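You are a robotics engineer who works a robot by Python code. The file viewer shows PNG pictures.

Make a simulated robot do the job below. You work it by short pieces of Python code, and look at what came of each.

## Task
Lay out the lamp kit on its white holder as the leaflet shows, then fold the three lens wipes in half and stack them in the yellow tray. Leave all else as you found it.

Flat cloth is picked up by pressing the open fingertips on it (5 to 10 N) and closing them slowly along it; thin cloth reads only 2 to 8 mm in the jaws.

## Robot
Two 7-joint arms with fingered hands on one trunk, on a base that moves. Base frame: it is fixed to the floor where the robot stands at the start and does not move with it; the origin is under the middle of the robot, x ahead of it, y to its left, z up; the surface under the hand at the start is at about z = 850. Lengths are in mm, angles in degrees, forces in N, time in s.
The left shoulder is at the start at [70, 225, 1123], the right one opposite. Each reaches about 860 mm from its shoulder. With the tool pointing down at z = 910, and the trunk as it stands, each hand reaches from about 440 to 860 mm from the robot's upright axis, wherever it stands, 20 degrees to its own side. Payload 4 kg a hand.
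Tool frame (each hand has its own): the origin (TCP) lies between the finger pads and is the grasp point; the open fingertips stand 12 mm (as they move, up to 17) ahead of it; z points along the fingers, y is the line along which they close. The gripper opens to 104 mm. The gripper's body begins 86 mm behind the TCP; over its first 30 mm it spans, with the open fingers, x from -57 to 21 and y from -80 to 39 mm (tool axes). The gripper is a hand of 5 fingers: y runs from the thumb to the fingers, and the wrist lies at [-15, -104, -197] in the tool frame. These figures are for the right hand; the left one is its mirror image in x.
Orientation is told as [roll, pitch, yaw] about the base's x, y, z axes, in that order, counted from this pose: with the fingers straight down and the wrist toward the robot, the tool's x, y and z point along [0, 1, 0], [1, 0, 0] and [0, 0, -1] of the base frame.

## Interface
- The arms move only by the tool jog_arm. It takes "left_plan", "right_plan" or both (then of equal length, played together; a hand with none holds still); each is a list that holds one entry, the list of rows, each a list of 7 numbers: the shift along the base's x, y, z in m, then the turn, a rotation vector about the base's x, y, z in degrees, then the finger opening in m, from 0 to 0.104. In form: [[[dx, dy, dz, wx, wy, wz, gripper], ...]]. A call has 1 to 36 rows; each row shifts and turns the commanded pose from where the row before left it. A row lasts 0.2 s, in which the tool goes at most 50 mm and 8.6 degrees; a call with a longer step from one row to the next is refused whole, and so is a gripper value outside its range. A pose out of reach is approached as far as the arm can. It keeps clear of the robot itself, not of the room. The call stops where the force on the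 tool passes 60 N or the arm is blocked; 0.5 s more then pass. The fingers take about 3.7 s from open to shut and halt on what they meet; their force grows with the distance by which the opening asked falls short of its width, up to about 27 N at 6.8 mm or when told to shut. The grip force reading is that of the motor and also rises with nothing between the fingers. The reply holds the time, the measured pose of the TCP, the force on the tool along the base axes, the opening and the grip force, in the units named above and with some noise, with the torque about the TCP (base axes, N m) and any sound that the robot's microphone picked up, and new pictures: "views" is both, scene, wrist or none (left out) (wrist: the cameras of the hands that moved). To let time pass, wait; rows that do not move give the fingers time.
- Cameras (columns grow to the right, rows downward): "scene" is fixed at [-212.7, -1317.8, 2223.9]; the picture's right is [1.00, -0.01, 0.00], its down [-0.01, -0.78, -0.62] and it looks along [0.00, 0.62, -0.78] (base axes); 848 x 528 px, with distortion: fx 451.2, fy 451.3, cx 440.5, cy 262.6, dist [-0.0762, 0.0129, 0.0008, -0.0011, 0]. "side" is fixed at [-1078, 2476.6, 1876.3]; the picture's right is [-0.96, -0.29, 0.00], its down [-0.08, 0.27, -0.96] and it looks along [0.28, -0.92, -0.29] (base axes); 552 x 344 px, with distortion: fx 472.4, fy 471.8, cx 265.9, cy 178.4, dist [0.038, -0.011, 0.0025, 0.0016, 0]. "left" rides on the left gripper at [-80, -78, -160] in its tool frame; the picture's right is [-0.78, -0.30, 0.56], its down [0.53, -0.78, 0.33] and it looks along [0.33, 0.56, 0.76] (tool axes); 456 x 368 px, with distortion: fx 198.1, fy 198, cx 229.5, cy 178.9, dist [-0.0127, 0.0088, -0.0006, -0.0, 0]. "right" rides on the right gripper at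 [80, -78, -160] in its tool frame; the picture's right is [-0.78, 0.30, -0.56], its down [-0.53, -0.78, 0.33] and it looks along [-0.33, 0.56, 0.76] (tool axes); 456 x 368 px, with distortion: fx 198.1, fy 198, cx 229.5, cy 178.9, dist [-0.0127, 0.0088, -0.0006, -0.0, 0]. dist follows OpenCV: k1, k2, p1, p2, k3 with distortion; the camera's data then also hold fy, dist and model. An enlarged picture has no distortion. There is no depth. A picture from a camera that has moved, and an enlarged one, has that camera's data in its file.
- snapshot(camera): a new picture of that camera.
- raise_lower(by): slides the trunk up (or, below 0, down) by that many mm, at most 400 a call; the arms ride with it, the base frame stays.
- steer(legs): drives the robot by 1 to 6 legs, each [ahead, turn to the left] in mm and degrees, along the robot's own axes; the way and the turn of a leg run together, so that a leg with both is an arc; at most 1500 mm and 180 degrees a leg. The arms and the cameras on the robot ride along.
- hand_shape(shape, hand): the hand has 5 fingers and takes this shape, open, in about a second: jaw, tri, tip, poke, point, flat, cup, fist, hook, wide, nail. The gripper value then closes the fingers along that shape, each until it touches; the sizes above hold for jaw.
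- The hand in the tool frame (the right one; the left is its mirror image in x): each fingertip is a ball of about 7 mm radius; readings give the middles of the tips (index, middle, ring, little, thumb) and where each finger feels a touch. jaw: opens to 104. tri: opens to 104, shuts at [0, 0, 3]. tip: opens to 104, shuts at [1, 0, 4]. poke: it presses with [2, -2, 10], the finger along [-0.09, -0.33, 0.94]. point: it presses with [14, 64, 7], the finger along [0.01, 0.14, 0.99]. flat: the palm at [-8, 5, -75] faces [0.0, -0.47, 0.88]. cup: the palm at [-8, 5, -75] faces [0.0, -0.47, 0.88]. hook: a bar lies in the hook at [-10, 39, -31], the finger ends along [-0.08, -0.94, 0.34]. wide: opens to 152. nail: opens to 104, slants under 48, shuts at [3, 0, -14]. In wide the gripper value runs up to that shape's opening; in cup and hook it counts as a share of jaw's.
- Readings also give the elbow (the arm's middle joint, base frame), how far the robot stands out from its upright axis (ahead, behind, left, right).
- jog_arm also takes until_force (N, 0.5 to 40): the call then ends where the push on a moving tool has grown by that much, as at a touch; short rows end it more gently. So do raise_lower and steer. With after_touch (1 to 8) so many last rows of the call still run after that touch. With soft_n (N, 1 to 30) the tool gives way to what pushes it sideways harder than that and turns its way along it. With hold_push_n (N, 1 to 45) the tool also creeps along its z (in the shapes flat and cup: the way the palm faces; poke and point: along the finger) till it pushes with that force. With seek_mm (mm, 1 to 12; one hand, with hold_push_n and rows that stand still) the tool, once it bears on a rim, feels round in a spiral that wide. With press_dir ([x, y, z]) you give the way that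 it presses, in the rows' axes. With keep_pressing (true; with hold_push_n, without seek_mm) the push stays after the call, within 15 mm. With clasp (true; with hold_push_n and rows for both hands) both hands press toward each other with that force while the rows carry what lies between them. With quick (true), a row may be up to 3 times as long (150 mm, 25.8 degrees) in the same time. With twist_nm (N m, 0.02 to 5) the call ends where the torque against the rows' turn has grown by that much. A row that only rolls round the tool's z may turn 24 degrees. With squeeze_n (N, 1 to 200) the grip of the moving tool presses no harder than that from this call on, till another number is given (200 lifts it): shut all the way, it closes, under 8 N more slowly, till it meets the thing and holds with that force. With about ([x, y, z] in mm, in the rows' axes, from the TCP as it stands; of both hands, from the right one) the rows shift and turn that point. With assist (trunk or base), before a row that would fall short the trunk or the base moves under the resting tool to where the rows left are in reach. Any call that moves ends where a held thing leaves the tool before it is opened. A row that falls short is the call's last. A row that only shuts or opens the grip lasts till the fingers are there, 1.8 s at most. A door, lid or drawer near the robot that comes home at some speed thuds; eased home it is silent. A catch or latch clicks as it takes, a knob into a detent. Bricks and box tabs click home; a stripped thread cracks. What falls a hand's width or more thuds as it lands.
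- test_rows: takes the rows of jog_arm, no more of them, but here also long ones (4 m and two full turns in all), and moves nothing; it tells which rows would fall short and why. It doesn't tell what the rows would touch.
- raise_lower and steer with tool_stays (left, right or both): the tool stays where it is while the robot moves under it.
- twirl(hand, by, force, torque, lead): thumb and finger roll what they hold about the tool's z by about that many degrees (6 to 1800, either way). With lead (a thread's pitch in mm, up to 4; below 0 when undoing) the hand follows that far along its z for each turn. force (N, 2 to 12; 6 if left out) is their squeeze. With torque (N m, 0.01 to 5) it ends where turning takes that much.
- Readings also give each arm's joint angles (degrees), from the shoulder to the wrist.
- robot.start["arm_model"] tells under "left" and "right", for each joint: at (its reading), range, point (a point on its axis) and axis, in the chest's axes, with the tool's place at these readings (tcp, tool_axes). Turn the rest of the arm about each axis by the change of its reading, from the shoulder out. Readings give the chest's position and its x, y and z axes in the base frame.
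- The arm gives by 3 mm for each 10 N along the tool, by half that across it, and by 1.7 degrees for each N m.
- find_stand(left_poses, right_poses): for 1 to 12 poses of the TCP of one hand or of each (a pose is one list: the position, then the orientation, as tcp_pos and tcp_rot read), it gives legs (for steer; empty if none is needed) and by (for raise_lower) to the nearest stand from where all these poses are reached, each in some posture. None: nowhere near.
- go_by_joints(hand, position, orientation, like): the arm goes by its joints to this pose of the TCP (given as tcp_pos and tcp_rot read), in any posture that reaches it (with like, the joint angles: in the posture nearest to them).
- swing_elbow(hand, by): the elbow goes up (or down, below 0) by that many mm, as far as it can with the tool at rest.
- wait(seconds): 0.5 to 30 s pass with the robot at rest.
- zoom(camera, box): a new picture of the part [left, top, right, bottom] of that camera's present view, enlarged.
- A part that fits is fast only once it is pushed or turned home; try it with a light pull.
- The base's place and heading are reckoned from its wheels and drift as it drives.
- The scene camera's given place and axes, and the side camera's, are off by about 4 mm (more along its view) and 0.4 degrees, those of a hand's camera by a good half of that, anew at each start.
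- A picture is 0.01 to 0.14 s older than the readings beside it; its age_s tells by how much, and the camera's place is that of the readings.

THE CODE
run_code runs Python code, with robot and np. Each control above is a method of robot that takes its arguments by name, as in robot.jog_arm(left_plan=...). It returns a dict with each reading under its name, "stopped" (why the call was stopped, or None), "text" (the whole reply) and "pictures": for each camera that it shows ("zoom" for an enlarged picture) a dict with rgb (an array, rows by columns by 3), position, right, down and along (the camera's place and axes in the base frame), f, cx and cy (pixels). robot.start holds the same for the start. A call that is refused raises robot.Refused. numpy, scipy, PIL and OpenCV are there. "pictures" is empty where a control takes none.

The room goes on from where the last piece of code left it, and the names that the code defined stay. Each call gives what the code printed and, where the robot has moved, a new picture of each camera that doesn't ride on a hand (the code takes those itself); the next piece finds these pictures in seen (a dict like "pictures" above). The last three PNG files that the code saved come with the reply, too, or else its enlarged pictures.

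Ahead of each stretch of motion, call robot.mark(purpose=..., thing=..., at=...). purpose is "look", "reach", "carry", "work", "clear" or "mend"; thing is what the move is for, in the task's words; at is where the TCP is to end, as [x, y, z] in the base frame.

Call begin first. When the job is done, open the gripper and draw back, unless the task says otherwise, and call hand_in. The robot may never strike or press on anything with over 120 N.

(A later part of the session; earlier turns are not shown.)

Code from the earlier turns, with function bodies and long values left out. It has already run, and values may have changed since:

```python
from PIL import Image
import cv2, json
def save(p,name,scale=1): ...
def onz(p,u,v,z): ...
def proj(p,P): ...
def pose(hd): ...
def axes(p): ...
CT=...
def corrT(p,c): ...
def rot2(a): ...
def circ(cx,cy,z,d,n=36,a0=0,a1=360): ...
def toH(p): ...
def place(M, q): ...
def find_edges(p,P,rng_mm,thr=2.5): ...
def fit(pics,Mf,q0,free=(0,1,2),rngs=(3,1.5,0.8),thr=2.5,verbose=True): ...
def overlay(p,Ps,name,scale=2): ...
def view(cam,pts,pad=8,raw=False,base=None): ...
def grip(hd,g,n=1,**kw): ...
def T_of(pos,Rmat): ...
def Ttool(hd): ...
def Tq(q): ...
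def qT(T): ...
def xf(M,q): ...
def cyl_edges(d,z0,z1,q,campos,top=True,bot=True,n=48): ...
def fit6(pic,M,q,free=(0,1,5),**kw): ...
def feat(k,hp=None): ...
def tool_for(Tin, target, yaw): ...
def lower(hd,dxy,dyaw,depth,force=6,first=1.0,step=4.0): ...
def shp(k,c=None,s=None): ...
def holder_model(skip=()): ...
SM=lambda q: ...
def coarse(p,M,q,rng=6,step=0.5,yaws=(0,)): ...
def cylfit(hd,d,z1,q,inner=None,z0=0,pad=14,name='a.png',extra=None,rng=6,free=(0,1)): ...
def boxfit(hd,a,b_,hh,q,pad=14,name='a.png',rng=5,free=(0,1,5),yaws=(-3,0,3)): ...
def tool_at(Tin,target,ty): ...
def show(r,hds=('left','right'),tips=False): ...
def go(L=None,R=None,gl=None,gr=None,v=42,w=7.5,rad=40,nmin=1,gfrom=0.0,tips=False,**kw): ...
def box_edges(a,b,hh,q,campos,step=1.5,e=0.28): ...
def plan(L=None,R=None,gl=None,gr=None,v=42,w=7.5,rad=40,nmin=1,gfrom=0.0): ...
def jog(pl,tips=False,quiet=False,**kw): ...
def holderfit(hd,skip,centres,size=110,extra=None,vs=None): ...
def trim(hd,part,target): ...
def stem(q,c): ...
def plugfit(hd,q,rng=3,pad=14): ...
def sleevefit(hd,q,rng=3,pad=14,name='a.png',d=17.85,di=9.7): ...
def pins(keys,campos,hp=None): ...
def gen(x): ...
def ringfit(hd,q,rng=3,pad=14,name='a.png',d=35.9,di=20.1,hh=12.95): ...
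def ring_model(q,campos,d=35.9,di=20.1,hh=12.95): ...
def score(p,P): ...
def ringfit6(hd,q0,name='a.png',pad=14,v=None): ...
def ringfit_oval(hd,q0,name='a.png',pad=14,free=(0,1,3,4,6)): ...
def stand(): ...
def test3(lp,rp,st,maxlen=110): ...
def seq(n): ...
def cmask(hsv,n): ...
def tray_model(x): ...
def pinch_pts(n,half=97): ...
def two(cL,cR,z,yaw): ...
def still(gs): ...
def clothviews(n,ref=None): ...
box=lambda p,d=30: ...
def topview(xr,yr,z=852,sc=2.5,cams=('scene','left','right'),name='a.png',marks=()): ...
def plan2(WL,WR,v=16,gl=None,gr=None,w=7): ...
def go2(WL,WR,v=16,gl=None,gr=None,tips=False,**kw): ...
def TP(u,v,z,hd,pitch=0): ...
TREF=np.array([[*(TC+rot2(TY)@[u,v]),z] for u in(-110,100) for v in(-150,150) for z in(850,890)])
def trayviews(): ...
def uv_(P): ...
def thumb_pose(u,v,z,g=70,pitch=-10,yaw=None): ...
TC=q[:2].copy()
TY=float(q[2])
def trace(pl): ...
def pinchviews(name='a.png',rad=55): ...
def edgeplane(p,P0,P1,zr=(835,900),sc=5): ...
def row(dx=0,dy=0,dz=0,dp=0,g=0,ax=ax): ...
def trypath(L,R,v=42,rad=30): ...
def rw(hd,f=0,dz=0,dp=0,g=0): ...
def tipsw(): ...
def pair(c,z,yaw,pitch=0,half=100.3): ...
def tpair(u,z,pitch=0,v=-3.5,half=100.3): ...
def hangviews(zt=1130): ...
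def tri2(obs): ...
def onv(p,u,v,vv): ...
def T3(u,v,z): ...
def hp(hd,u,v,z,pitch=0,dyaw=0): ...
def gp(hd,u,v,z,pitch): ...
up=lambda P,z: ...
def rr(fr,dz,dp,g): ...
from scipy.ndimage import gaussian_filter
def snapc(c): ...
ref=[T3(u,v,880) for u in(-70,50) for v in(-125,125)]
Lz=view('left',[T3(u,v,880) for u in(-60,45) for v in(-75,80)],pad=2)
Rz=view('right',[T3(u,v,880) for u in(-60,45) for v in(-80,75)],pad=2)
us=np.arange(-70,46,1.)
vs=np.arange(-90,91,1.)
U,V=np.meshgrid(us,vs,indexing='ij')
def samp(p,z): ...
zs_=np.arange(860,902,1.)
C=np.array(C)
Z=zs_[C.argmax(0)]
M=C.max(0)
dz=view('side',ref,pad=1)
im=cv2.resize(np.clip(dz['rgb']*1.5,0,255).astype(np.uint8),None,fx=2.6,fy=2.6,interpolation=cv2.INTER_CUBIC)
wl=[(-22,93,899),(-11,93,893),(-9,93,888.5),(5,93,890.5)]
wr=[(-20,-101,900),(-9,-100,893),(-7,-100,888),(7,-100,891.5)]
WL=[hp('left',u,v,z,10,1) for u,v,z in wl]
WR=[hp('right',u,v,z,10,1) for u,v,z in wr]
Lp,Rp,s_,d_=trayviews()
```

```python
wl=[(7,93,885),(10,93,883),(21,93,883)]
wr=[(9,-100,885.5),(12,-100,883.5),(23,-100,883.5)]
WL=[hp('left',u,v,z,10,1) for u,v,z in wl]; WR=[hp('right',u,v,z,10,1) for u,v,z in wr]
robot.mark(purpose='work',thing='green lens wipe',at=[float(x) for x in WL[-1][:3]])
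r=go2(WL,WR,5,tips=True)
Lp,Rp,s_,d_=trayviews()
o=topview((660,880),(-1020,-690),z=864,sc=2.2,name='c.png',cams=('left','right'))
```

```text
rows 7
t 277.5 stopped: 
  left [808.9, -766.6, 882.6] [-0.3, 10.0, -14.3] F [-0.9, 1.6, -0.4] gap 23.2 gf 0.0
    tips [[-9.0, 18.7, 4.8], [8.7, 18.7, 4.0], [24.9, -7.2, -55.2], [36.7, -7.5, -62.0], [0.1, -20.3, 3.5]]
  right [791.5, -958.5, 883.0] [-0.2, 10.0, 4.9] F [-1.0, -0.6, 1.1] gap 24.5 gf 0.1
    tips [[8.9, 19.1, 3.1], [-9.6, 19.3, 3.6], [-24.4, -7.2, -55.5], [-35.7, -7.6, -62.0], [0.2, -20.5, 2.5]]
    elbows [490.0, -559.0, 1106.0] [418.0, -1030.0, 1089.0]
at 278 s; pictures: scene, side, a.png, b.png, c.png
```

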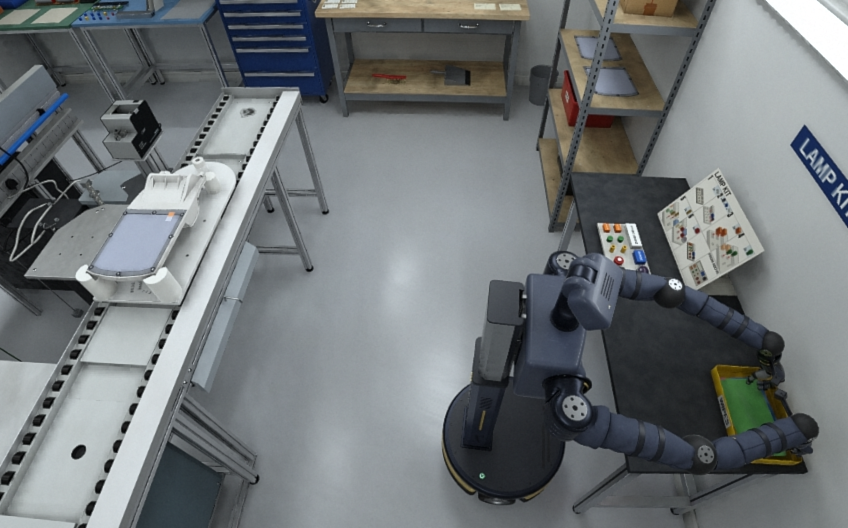

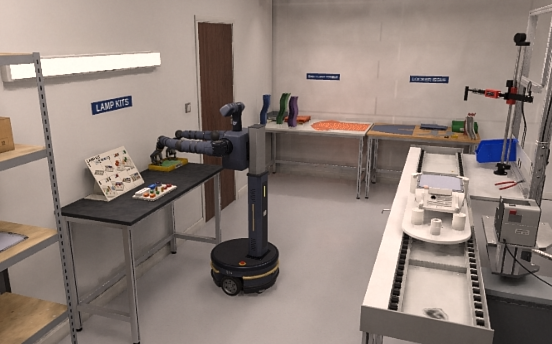

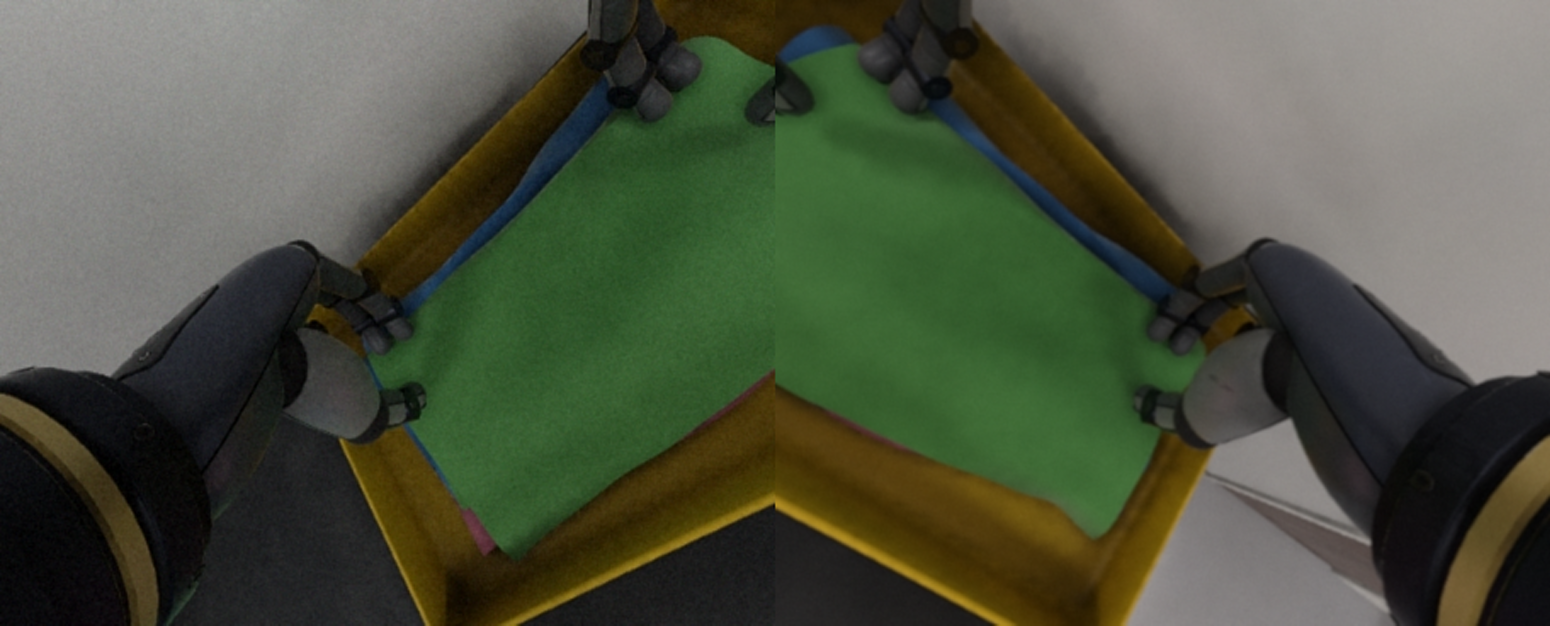

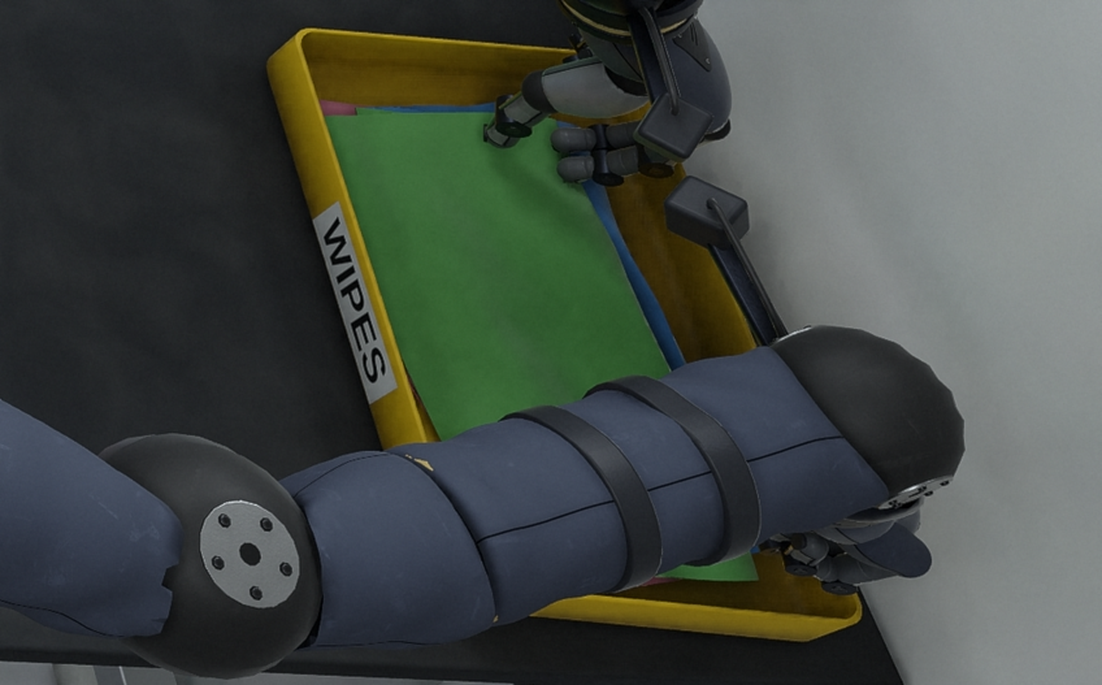

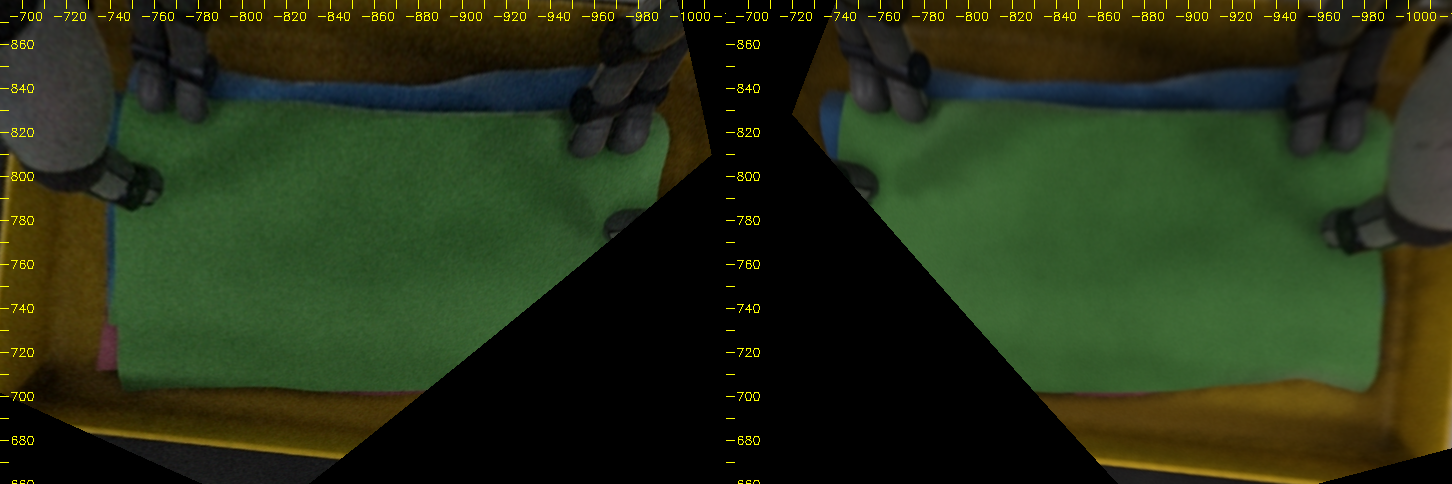

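```python
CMD={hd:np.r_[pose(hd)] for hd in('left','right')}
WL=[hp('left',20,93,905,9,1),hp('left',5,95,945,4,1),hp('left',-25,97,965,0,1)]
WR=[hp('right',22,-100,905,9,1),hp('right',5,-102,945,4,1),hp('right',-25,-104,965,0,1)]
robot.mark(purpose='clear',thing='green lens wipe',at=[float(x) for x in WL[-1][:3]])
r=go2(WL,WR,[16,28,28],tips=False)
Lp,Rp,s_,d_=trayviews()
o=topview((660,880),(-1020,-690),z=866,sc=2.6,name='c.png',cams=('left','right'))
```

```text
rows 7
t 279.6 stopped: 
  left [765.1, -756.9, 965.1] [0.1, 0.0, -14.1] F [-0.1, 1.5, 0.5] gap 23.2 gf 0.0
  right [743.9, -957.4, 964.6] [-0.1, 0.1, 4.5] F [-0.1, 0.2, 1.2] gap 24.5 gf 0.1
    elbows [496.0, -458.0, 1154.0] [372.0, -1126.0, 1109.0]
at 280 s; pictures: scene, side, a.png, b.png, c.png
```

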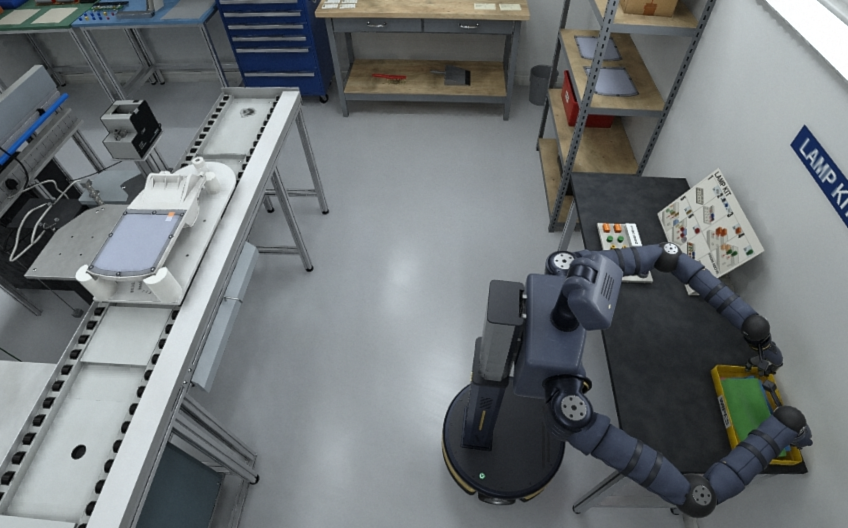

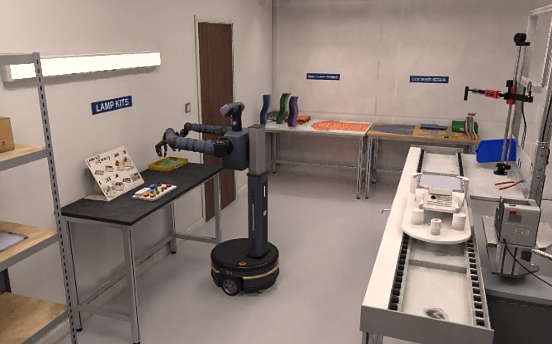

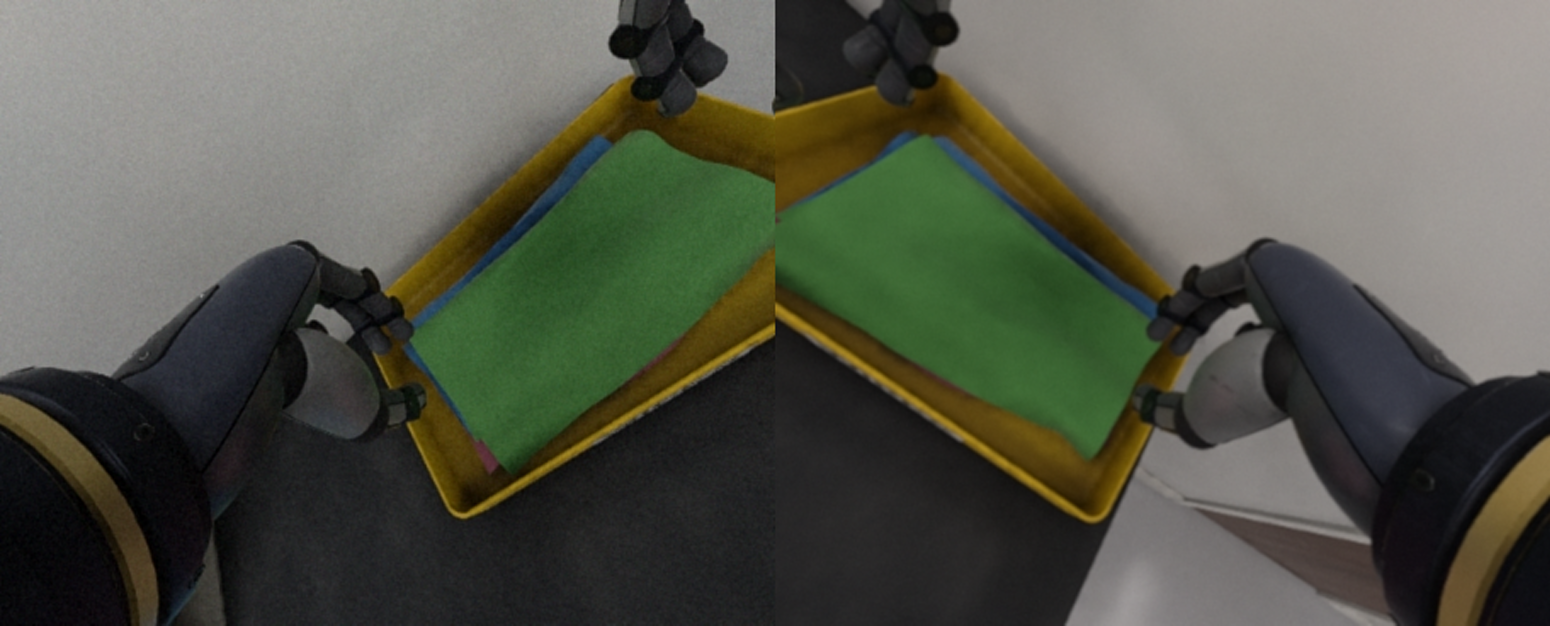

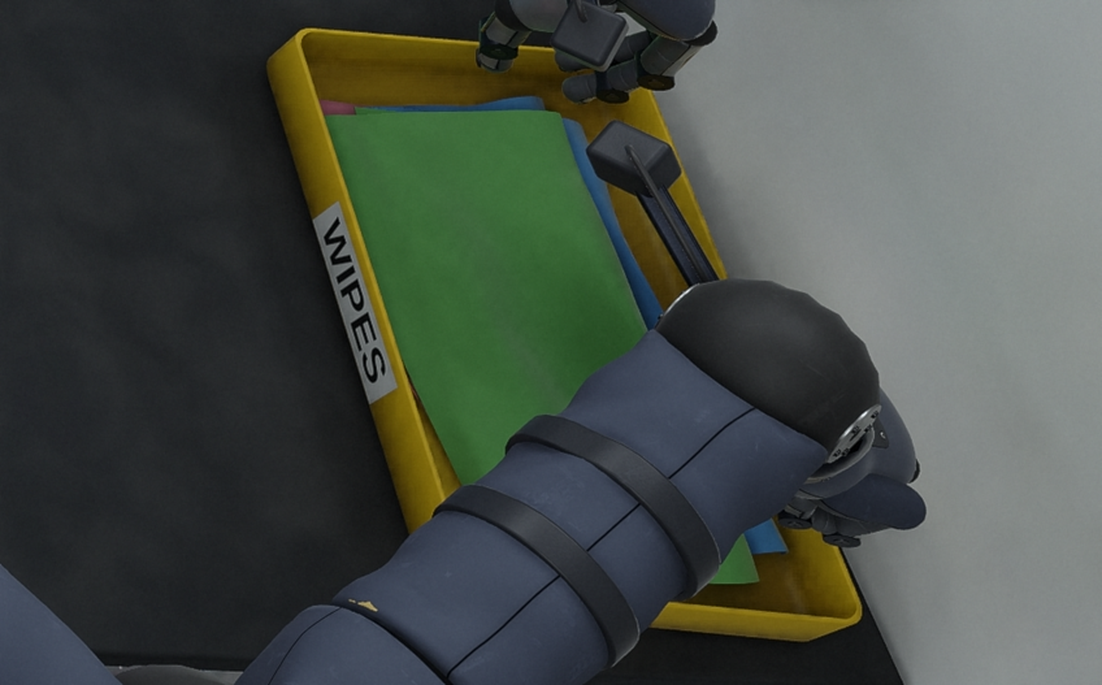

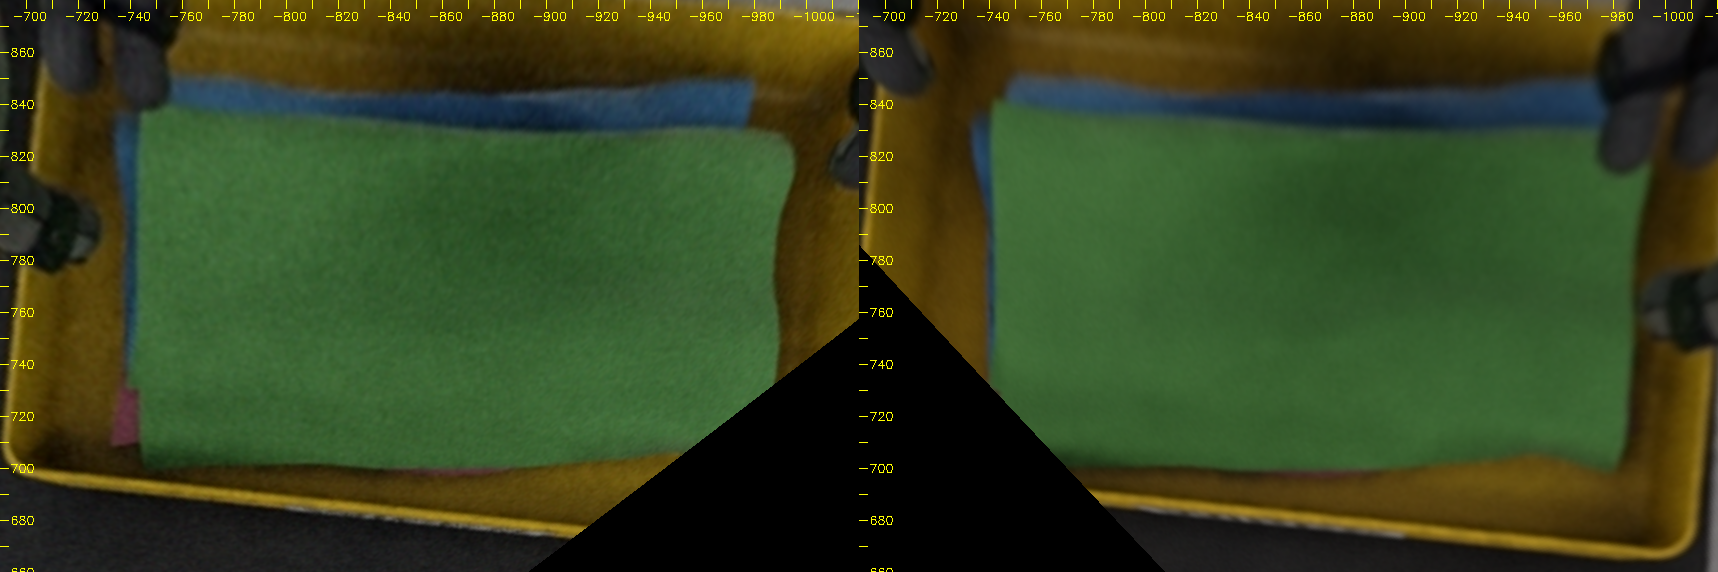

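```python
robot.mark(purpose='clear',thing='lens wipes',at=[585,-930,990])
r=go(R=[[585,-930,990,0,0,3]],gr=60,v=40)
s2=view('scene',TREF,pad=4)
Image.fromarray(cv2.resize(np.clip(s2['rgb']*1.35,0,255).astype(np.uint8),None,fx=1.6,fy=1.6,interpolation=cv2.INTER_CUBIC)).save('a.png')
u_,v_=proj(s2,T3(0,-128,868)[None])[0].astype(int)
Image.fromarray(cv2.resize(np.clip(s2['rgb'][v_-45:v_+35,u_-130:u_+150]*1.6,0,255).astype(np.uint8),None,fx=5,fy=5,interpolation=cv2.INTER_CUBIC)).save('b.png'); off=(u_-130,v_-45)
zr=view('right',[T3(u,v,866) for u in(-90,0) for v in(-140,-40)],pad=2)
Image.fromarray(cv2.resize(np.clip(zr['rgb']*1.6,0,255).astype(np.uint8),None,fx=2.2,fy=2.2,interpolation=cv2.INTER_CUBIC)).save('c.png')
```

```text
t 281.3 stopped: 
  right [585.2, -930.3, 990.3] [0.1, -0.1, 3.1] F [0.9, 0.6, -0.1] gap 58.2 gf 0.0
    elbows [496.0, -458.0, 1154.0] [303.0, -1196.0, 1119.0]
at 281 s; pictures: scene, side, a.png, b.png, c.png
```

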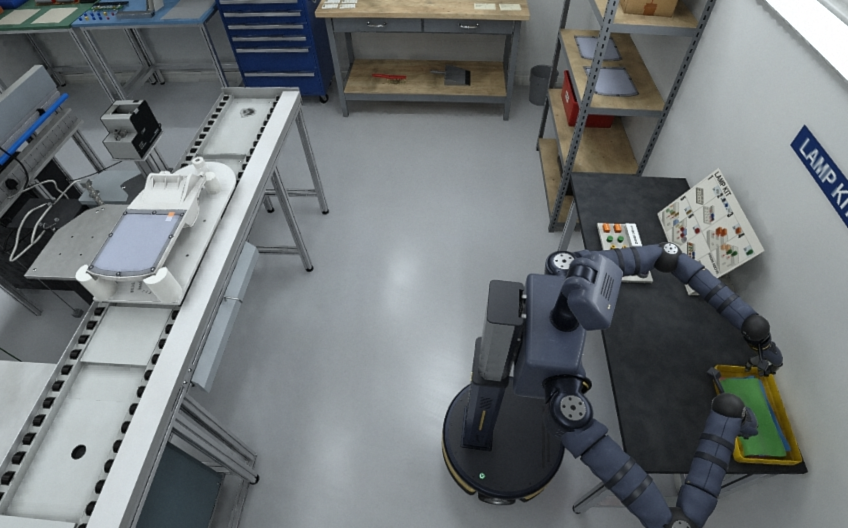

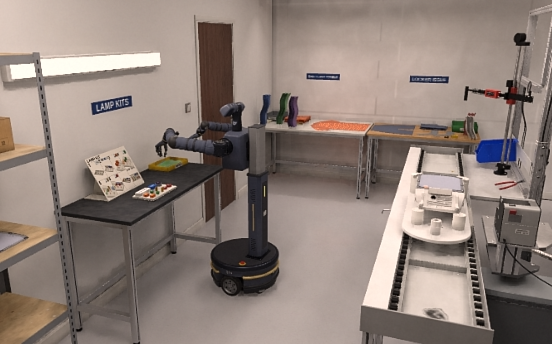

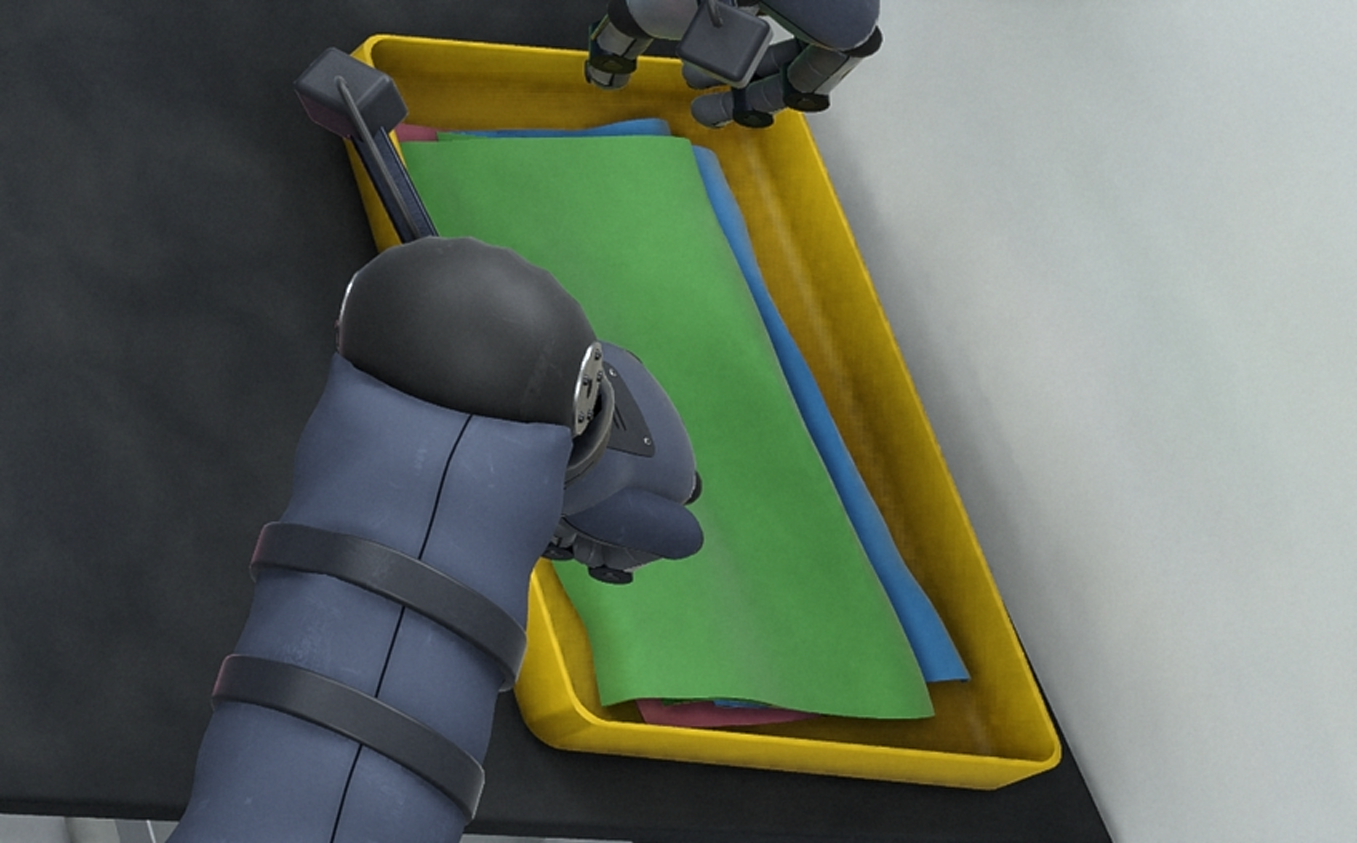

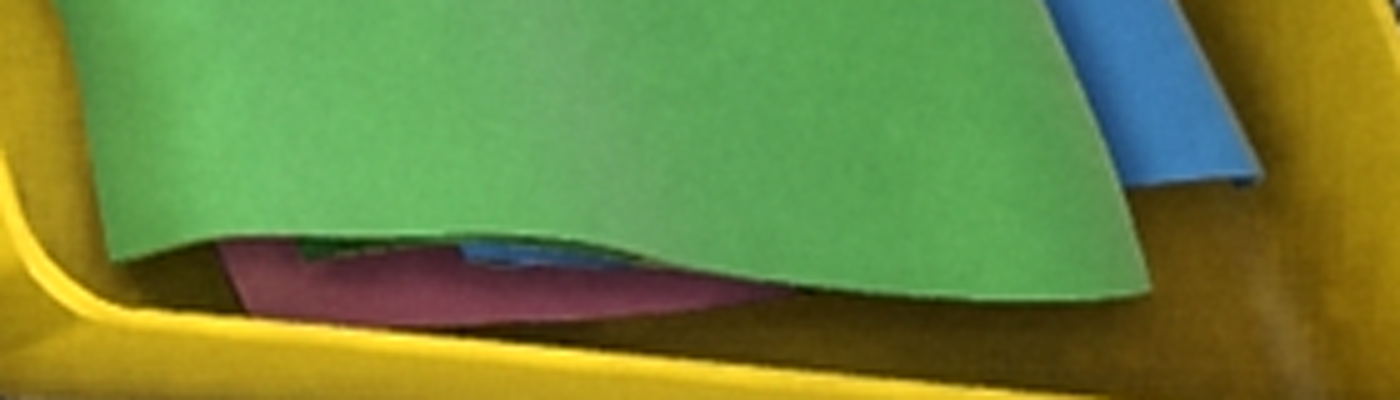

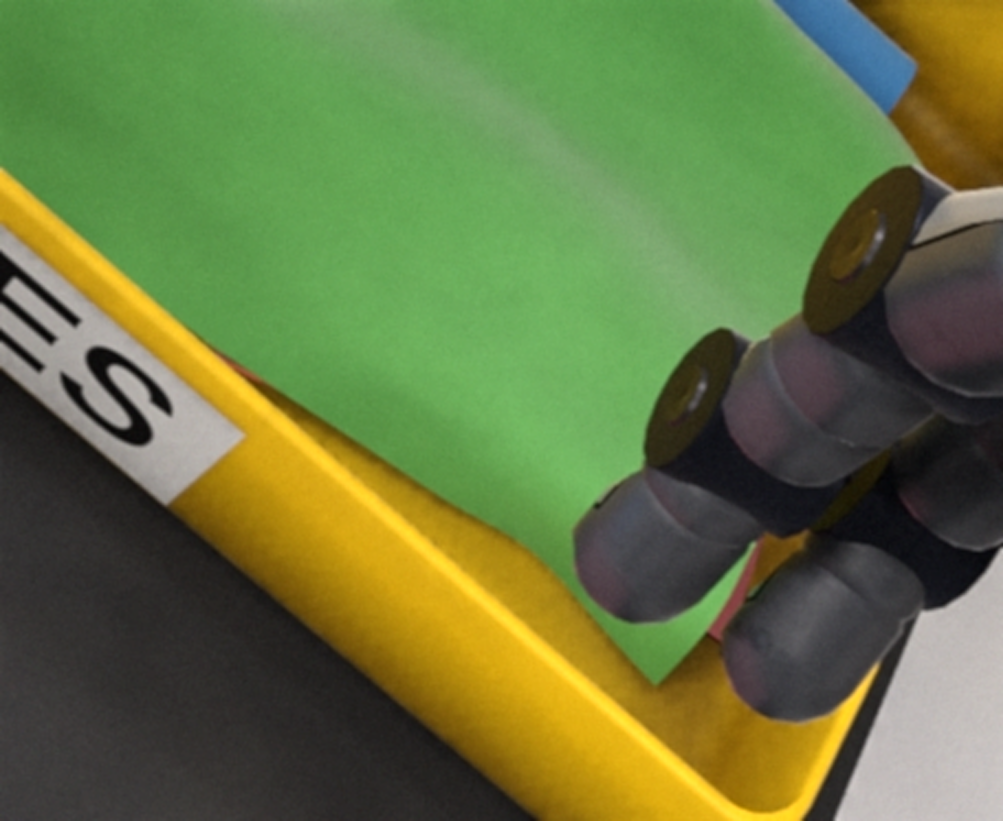

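```python
CMD={hd:np.r_[pose(hd)] for hd in('left','right')}
P1=np.array(thumb_pose(-22,92,879,g=24,pitch=-10,yaw=-14.3)); P0=P1.copy(); P0[2]+=25
robot.mark(purpose='work',thing='green lens wipe',at=[float(P1[0]-10),float(P1[1]+1),float(P1[2]-5)])
r=go(L=[list(P0),list(P1)],v=24,rad=15)
f=rot2(TY)@[1,0]
rows=[row(dz=-2.5,g=24),row(dz=-2,g=24)]+[row(g=24)]*3+[row(-10*f[0]*w_,-10*f[1]*w_,0,0,24) for w_ in(.15,.25,.27,.22,.11)]
r=jog({'left_plan':[rows]},tips=True,hold_push_n=4,press_dir=[0,0,-1])
zl=view('left',[T3(u,v,866) for u in(-95,0) for v in(135,40)],pad=2)
Image.fromarray(cv2.resize(np.clip(zl['rgb']*1.8,0,255).astype(np.uint8),None,fx=2.2,fy=2.2,interpolation=cv2.INTER_CUBIC)).save('a.png')
o=topview((660,880),(-1020,-690),z=864,sc=2.6,name='c.png',cams=('left','right'))
```

```text
t 282.8 stopped: 
  left [784.8, -767.8, 884.6] [0.2, -10.1, -14.7] F [0.4, 2.5, 1.3] gap 23.2 gf 0.0
    elbows [497.0, -455.9, 1108.0] [303.0, -1196.0, 1118.0]
t 285.3 stopped: 
  left [775.0, -766.7, 875.4] [0.2, -10.1, -14.7] F [0.6, 1.1, 3.1] gap 23.4 gf 0.0
    tips [[-9.0, 18.7, 4.8], [8.7, 18.7, 4.0], [24.9, -7.2, -55.2], [36.7, -7.5, -62.0], [-0.3, -19.7, 3.1]]
at 285 s; pictures: scene, side, a.png, c.png
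```

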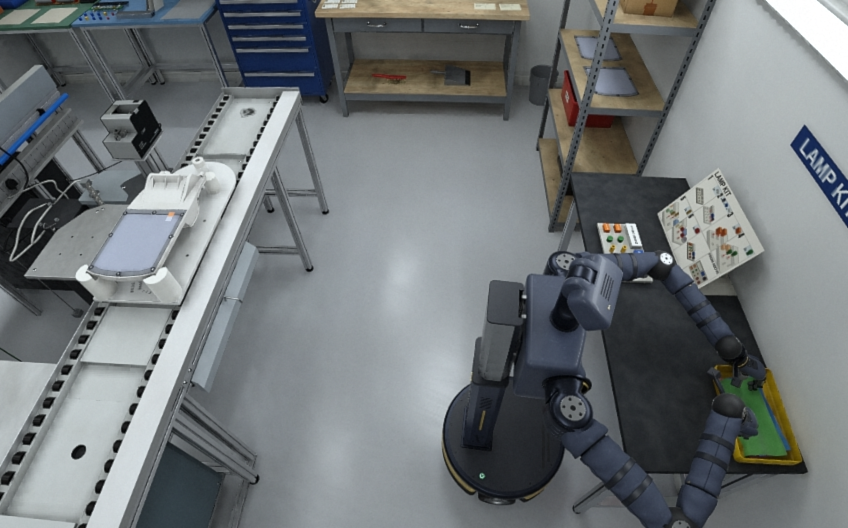

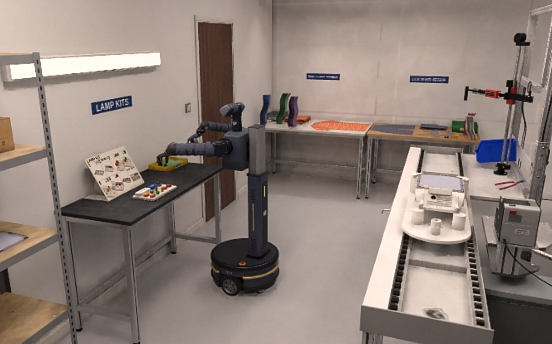

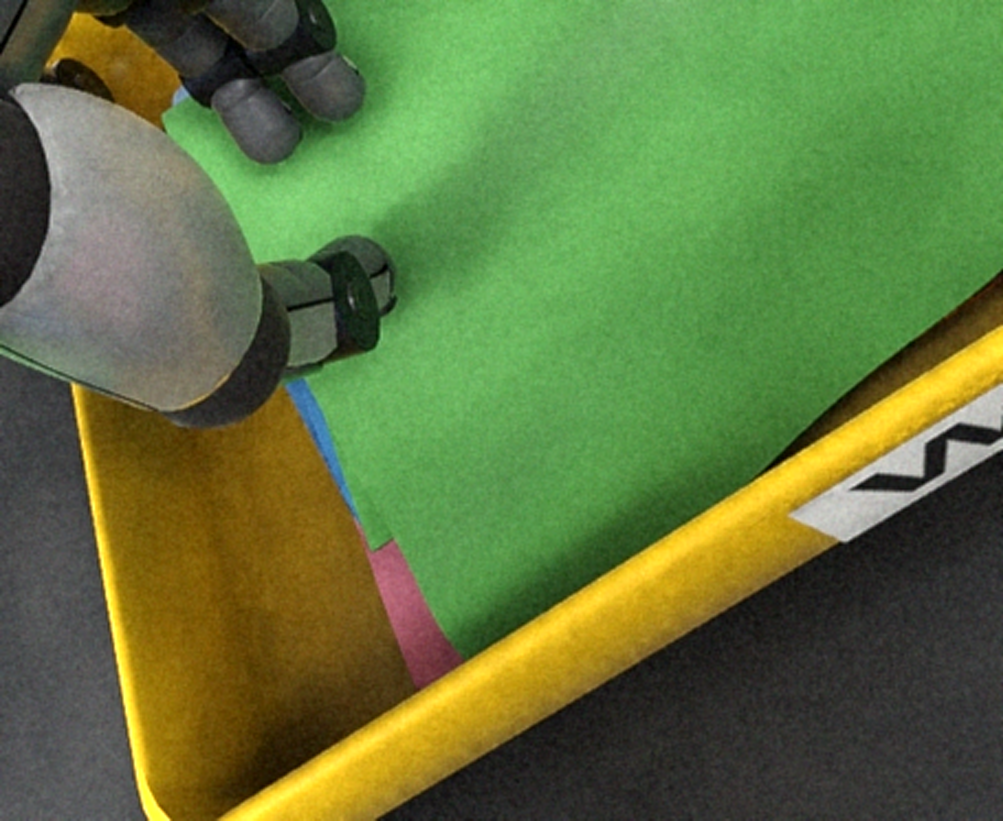

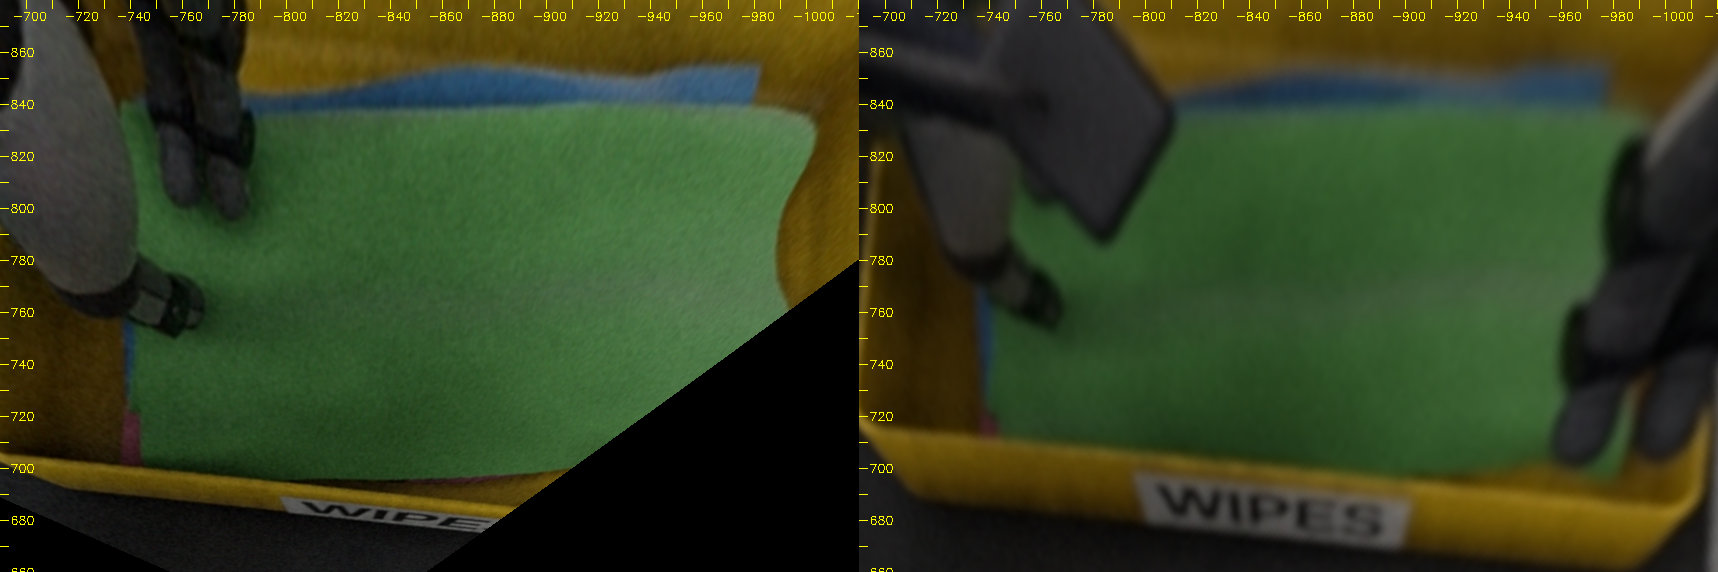

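```python
print(pose('left'),pose('right'))
print(CMD)
```

```text
(array([ 775. , -766.7,  875.4]), array([  0.2, -10.1, -14.7])) (array([ 585.4, -930.5,  989.9]), array([0.1, 0. , 3.1]))
{'left': array([ 775.  , -766.7 ,  875.4 ,    0.06,  -10.03,  -14.42]), 'right': array([ 585.2, -930.3,  990.3,    0.1,   -0.1,    3.1])}
at 285 s; pictures: none, as the robot has not moved
```

```python
CMD={hd:np.r_[pose(hd)] for hd in('left','right')}
robot.mark(purpose='clear',thing='the stacked lens wipes in the yellow tray',at=[620,-640,990])
r=go(L=[[775,-766.7,955,0,-10,-14.5],[620,-640,990,0,0,-14]],gl=60,gfrom=0.3,v=32)
print(r['text'])
Lp,Rp,s_,d_=trayviews()
```

```text
t 287.9 stopped: 
  left [619.6, -639.9, 989.8] [-0.2, -0.1, -14.0] F [0.0, 1.4, 0.9] gap 58.7 gf 0.0
    elbows [437.0, -301.0, 1169.0] [303.0, -1196.0, 1118.0]
clock: 287.9
left_tcp_pos: [619.6, -639.9, 989.8]
left_tcp_rot: [-0.2, -0.1, -14.0]
left_wrist_force: [0.0, 1.4, 0.9]
left_torque: [-0.17, -0.09, -0.23]
left_finger_gap: 58.7
left_finger_force: 0.0
left_shape: tri
left_fingertips: [[-8.8, 37.0, 3.6], [8.8, 36.8, 4.3], [24.9, -7.2, -55.2], [36.7, -7.5, -62.0], [-0.2, -38.4, 2.6]]
left_joint angles: [101.6, 45.6, -91.5, 115.1, 66.6, -76.7, 67.1]
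left_elbow: [437.0, -301.0, 1169.0]
right_tcp_pos: [585.3, -930.2, 990.0]
right_tcp_rot: [0.1, 0.1, 3.1]
right_wrist_force: [0.4, 1.0, -0.3]
right_torque: [0.03, 0.02, -0.28]
right_finger_gap: 58.2
right_finger_force: 0.1
right_shape: tri
right_fingertips: [[9.5, 37.3, 4.1], [-9.1, 37.6, 4.1], [-24.4, -7.2, -55.5], [-35.7, -7.6, -62.0], [-0.3, -37.8, 3.3]]
right_joint angles: [88.3, 48.1, -75.4, 113.5, 64.6, -80.4, 53.7]
right_elbow: [303.0, -1196.0, 1118.0]
left joints allow a turn about the tool's z of: [210.0, -140.0]
trunk travel left (down, up): [-615.0, 325.0]
robot x, y, heading: [65.0, -698.4, -8.2]
stands out: [620.0, 270.0, 510.0, 530.0]
chest position: [66.6, -699.3, 1120.0]
chest axes: [[0.9899, -0.1418, 0.0], [0.1418, 0.9899, -0.0001], [0.0, 0.0001, 1.0]]
at 288 s; pictures: scene, side, a.png, b.png, c.png
```

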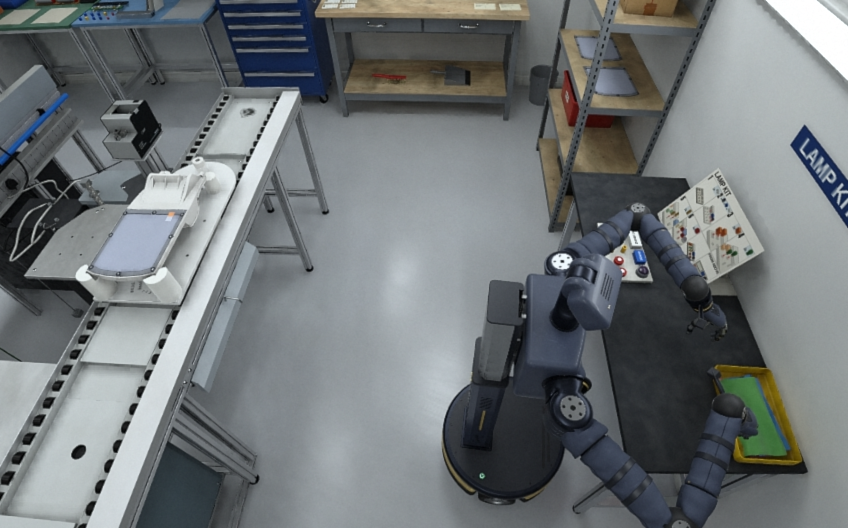

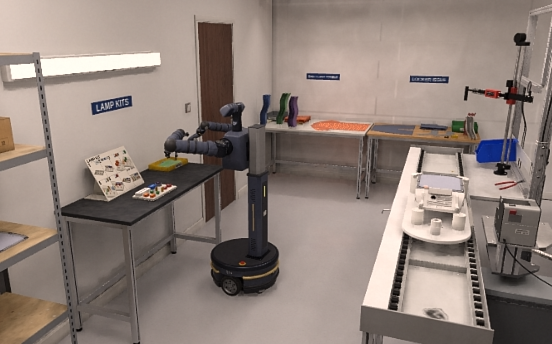

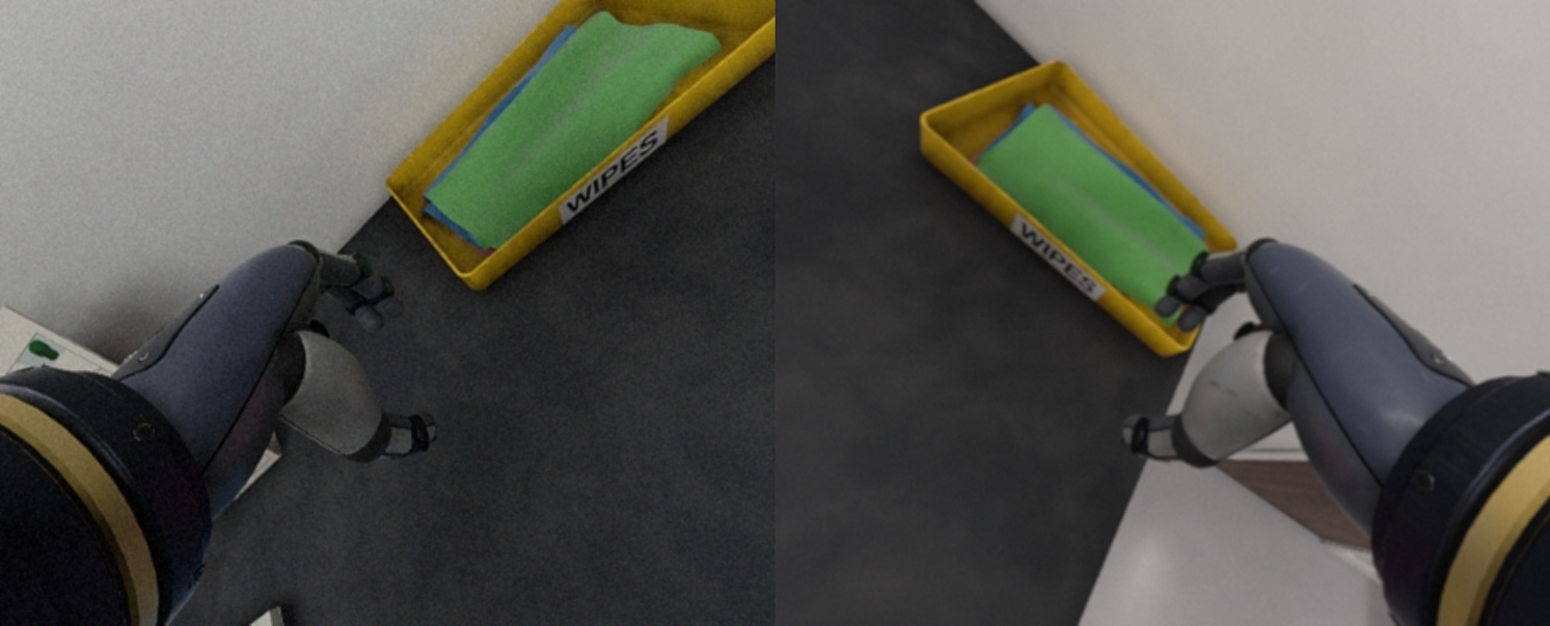

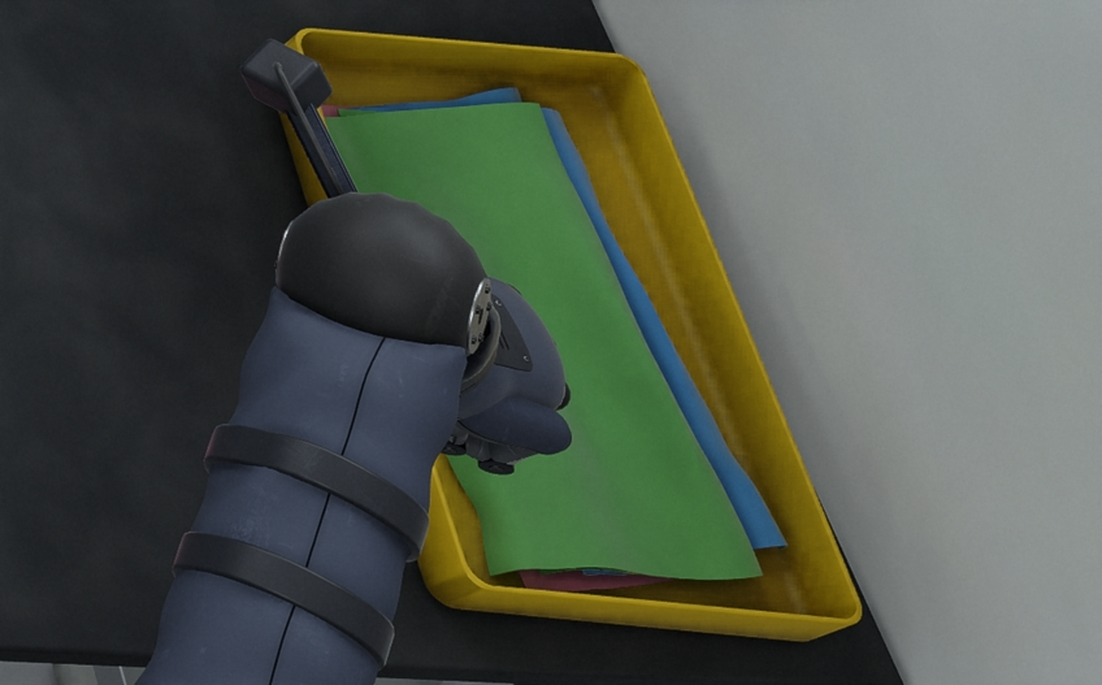

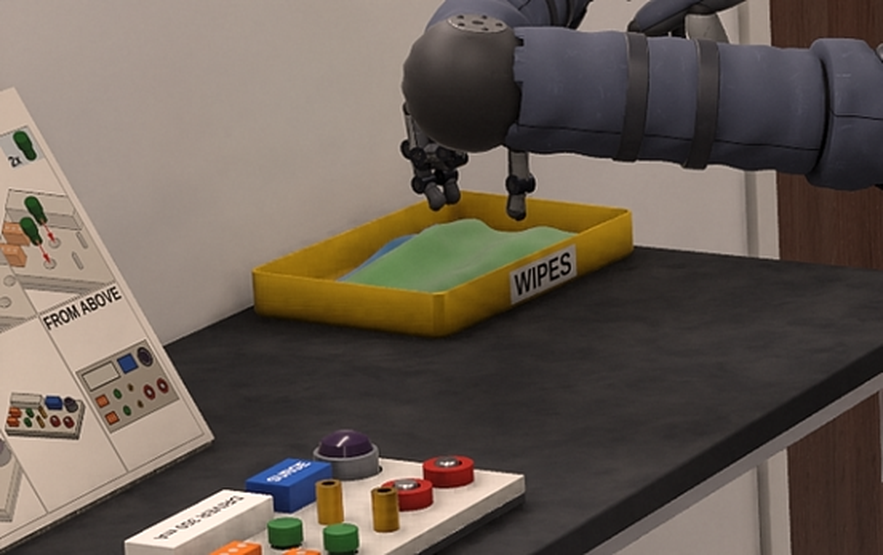

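```python
K=[[430,-40,850],[615,-40,850],[430,-355,850],[615,-355,850],[430,-40,910],[615,-355,910]]
d=view('side',K,pad=3); save(d,'a.png',1.8)
s=view('scene',K,pad=3); save(s,'b.png',1.3)
z=robot.zoom(camera='scene',box=[640,160,800,290])['pictures']['zoom']; save(z,'c.png',1.5)
```

```text
at 288 s; pictures: a.png, b.png, c.png
```

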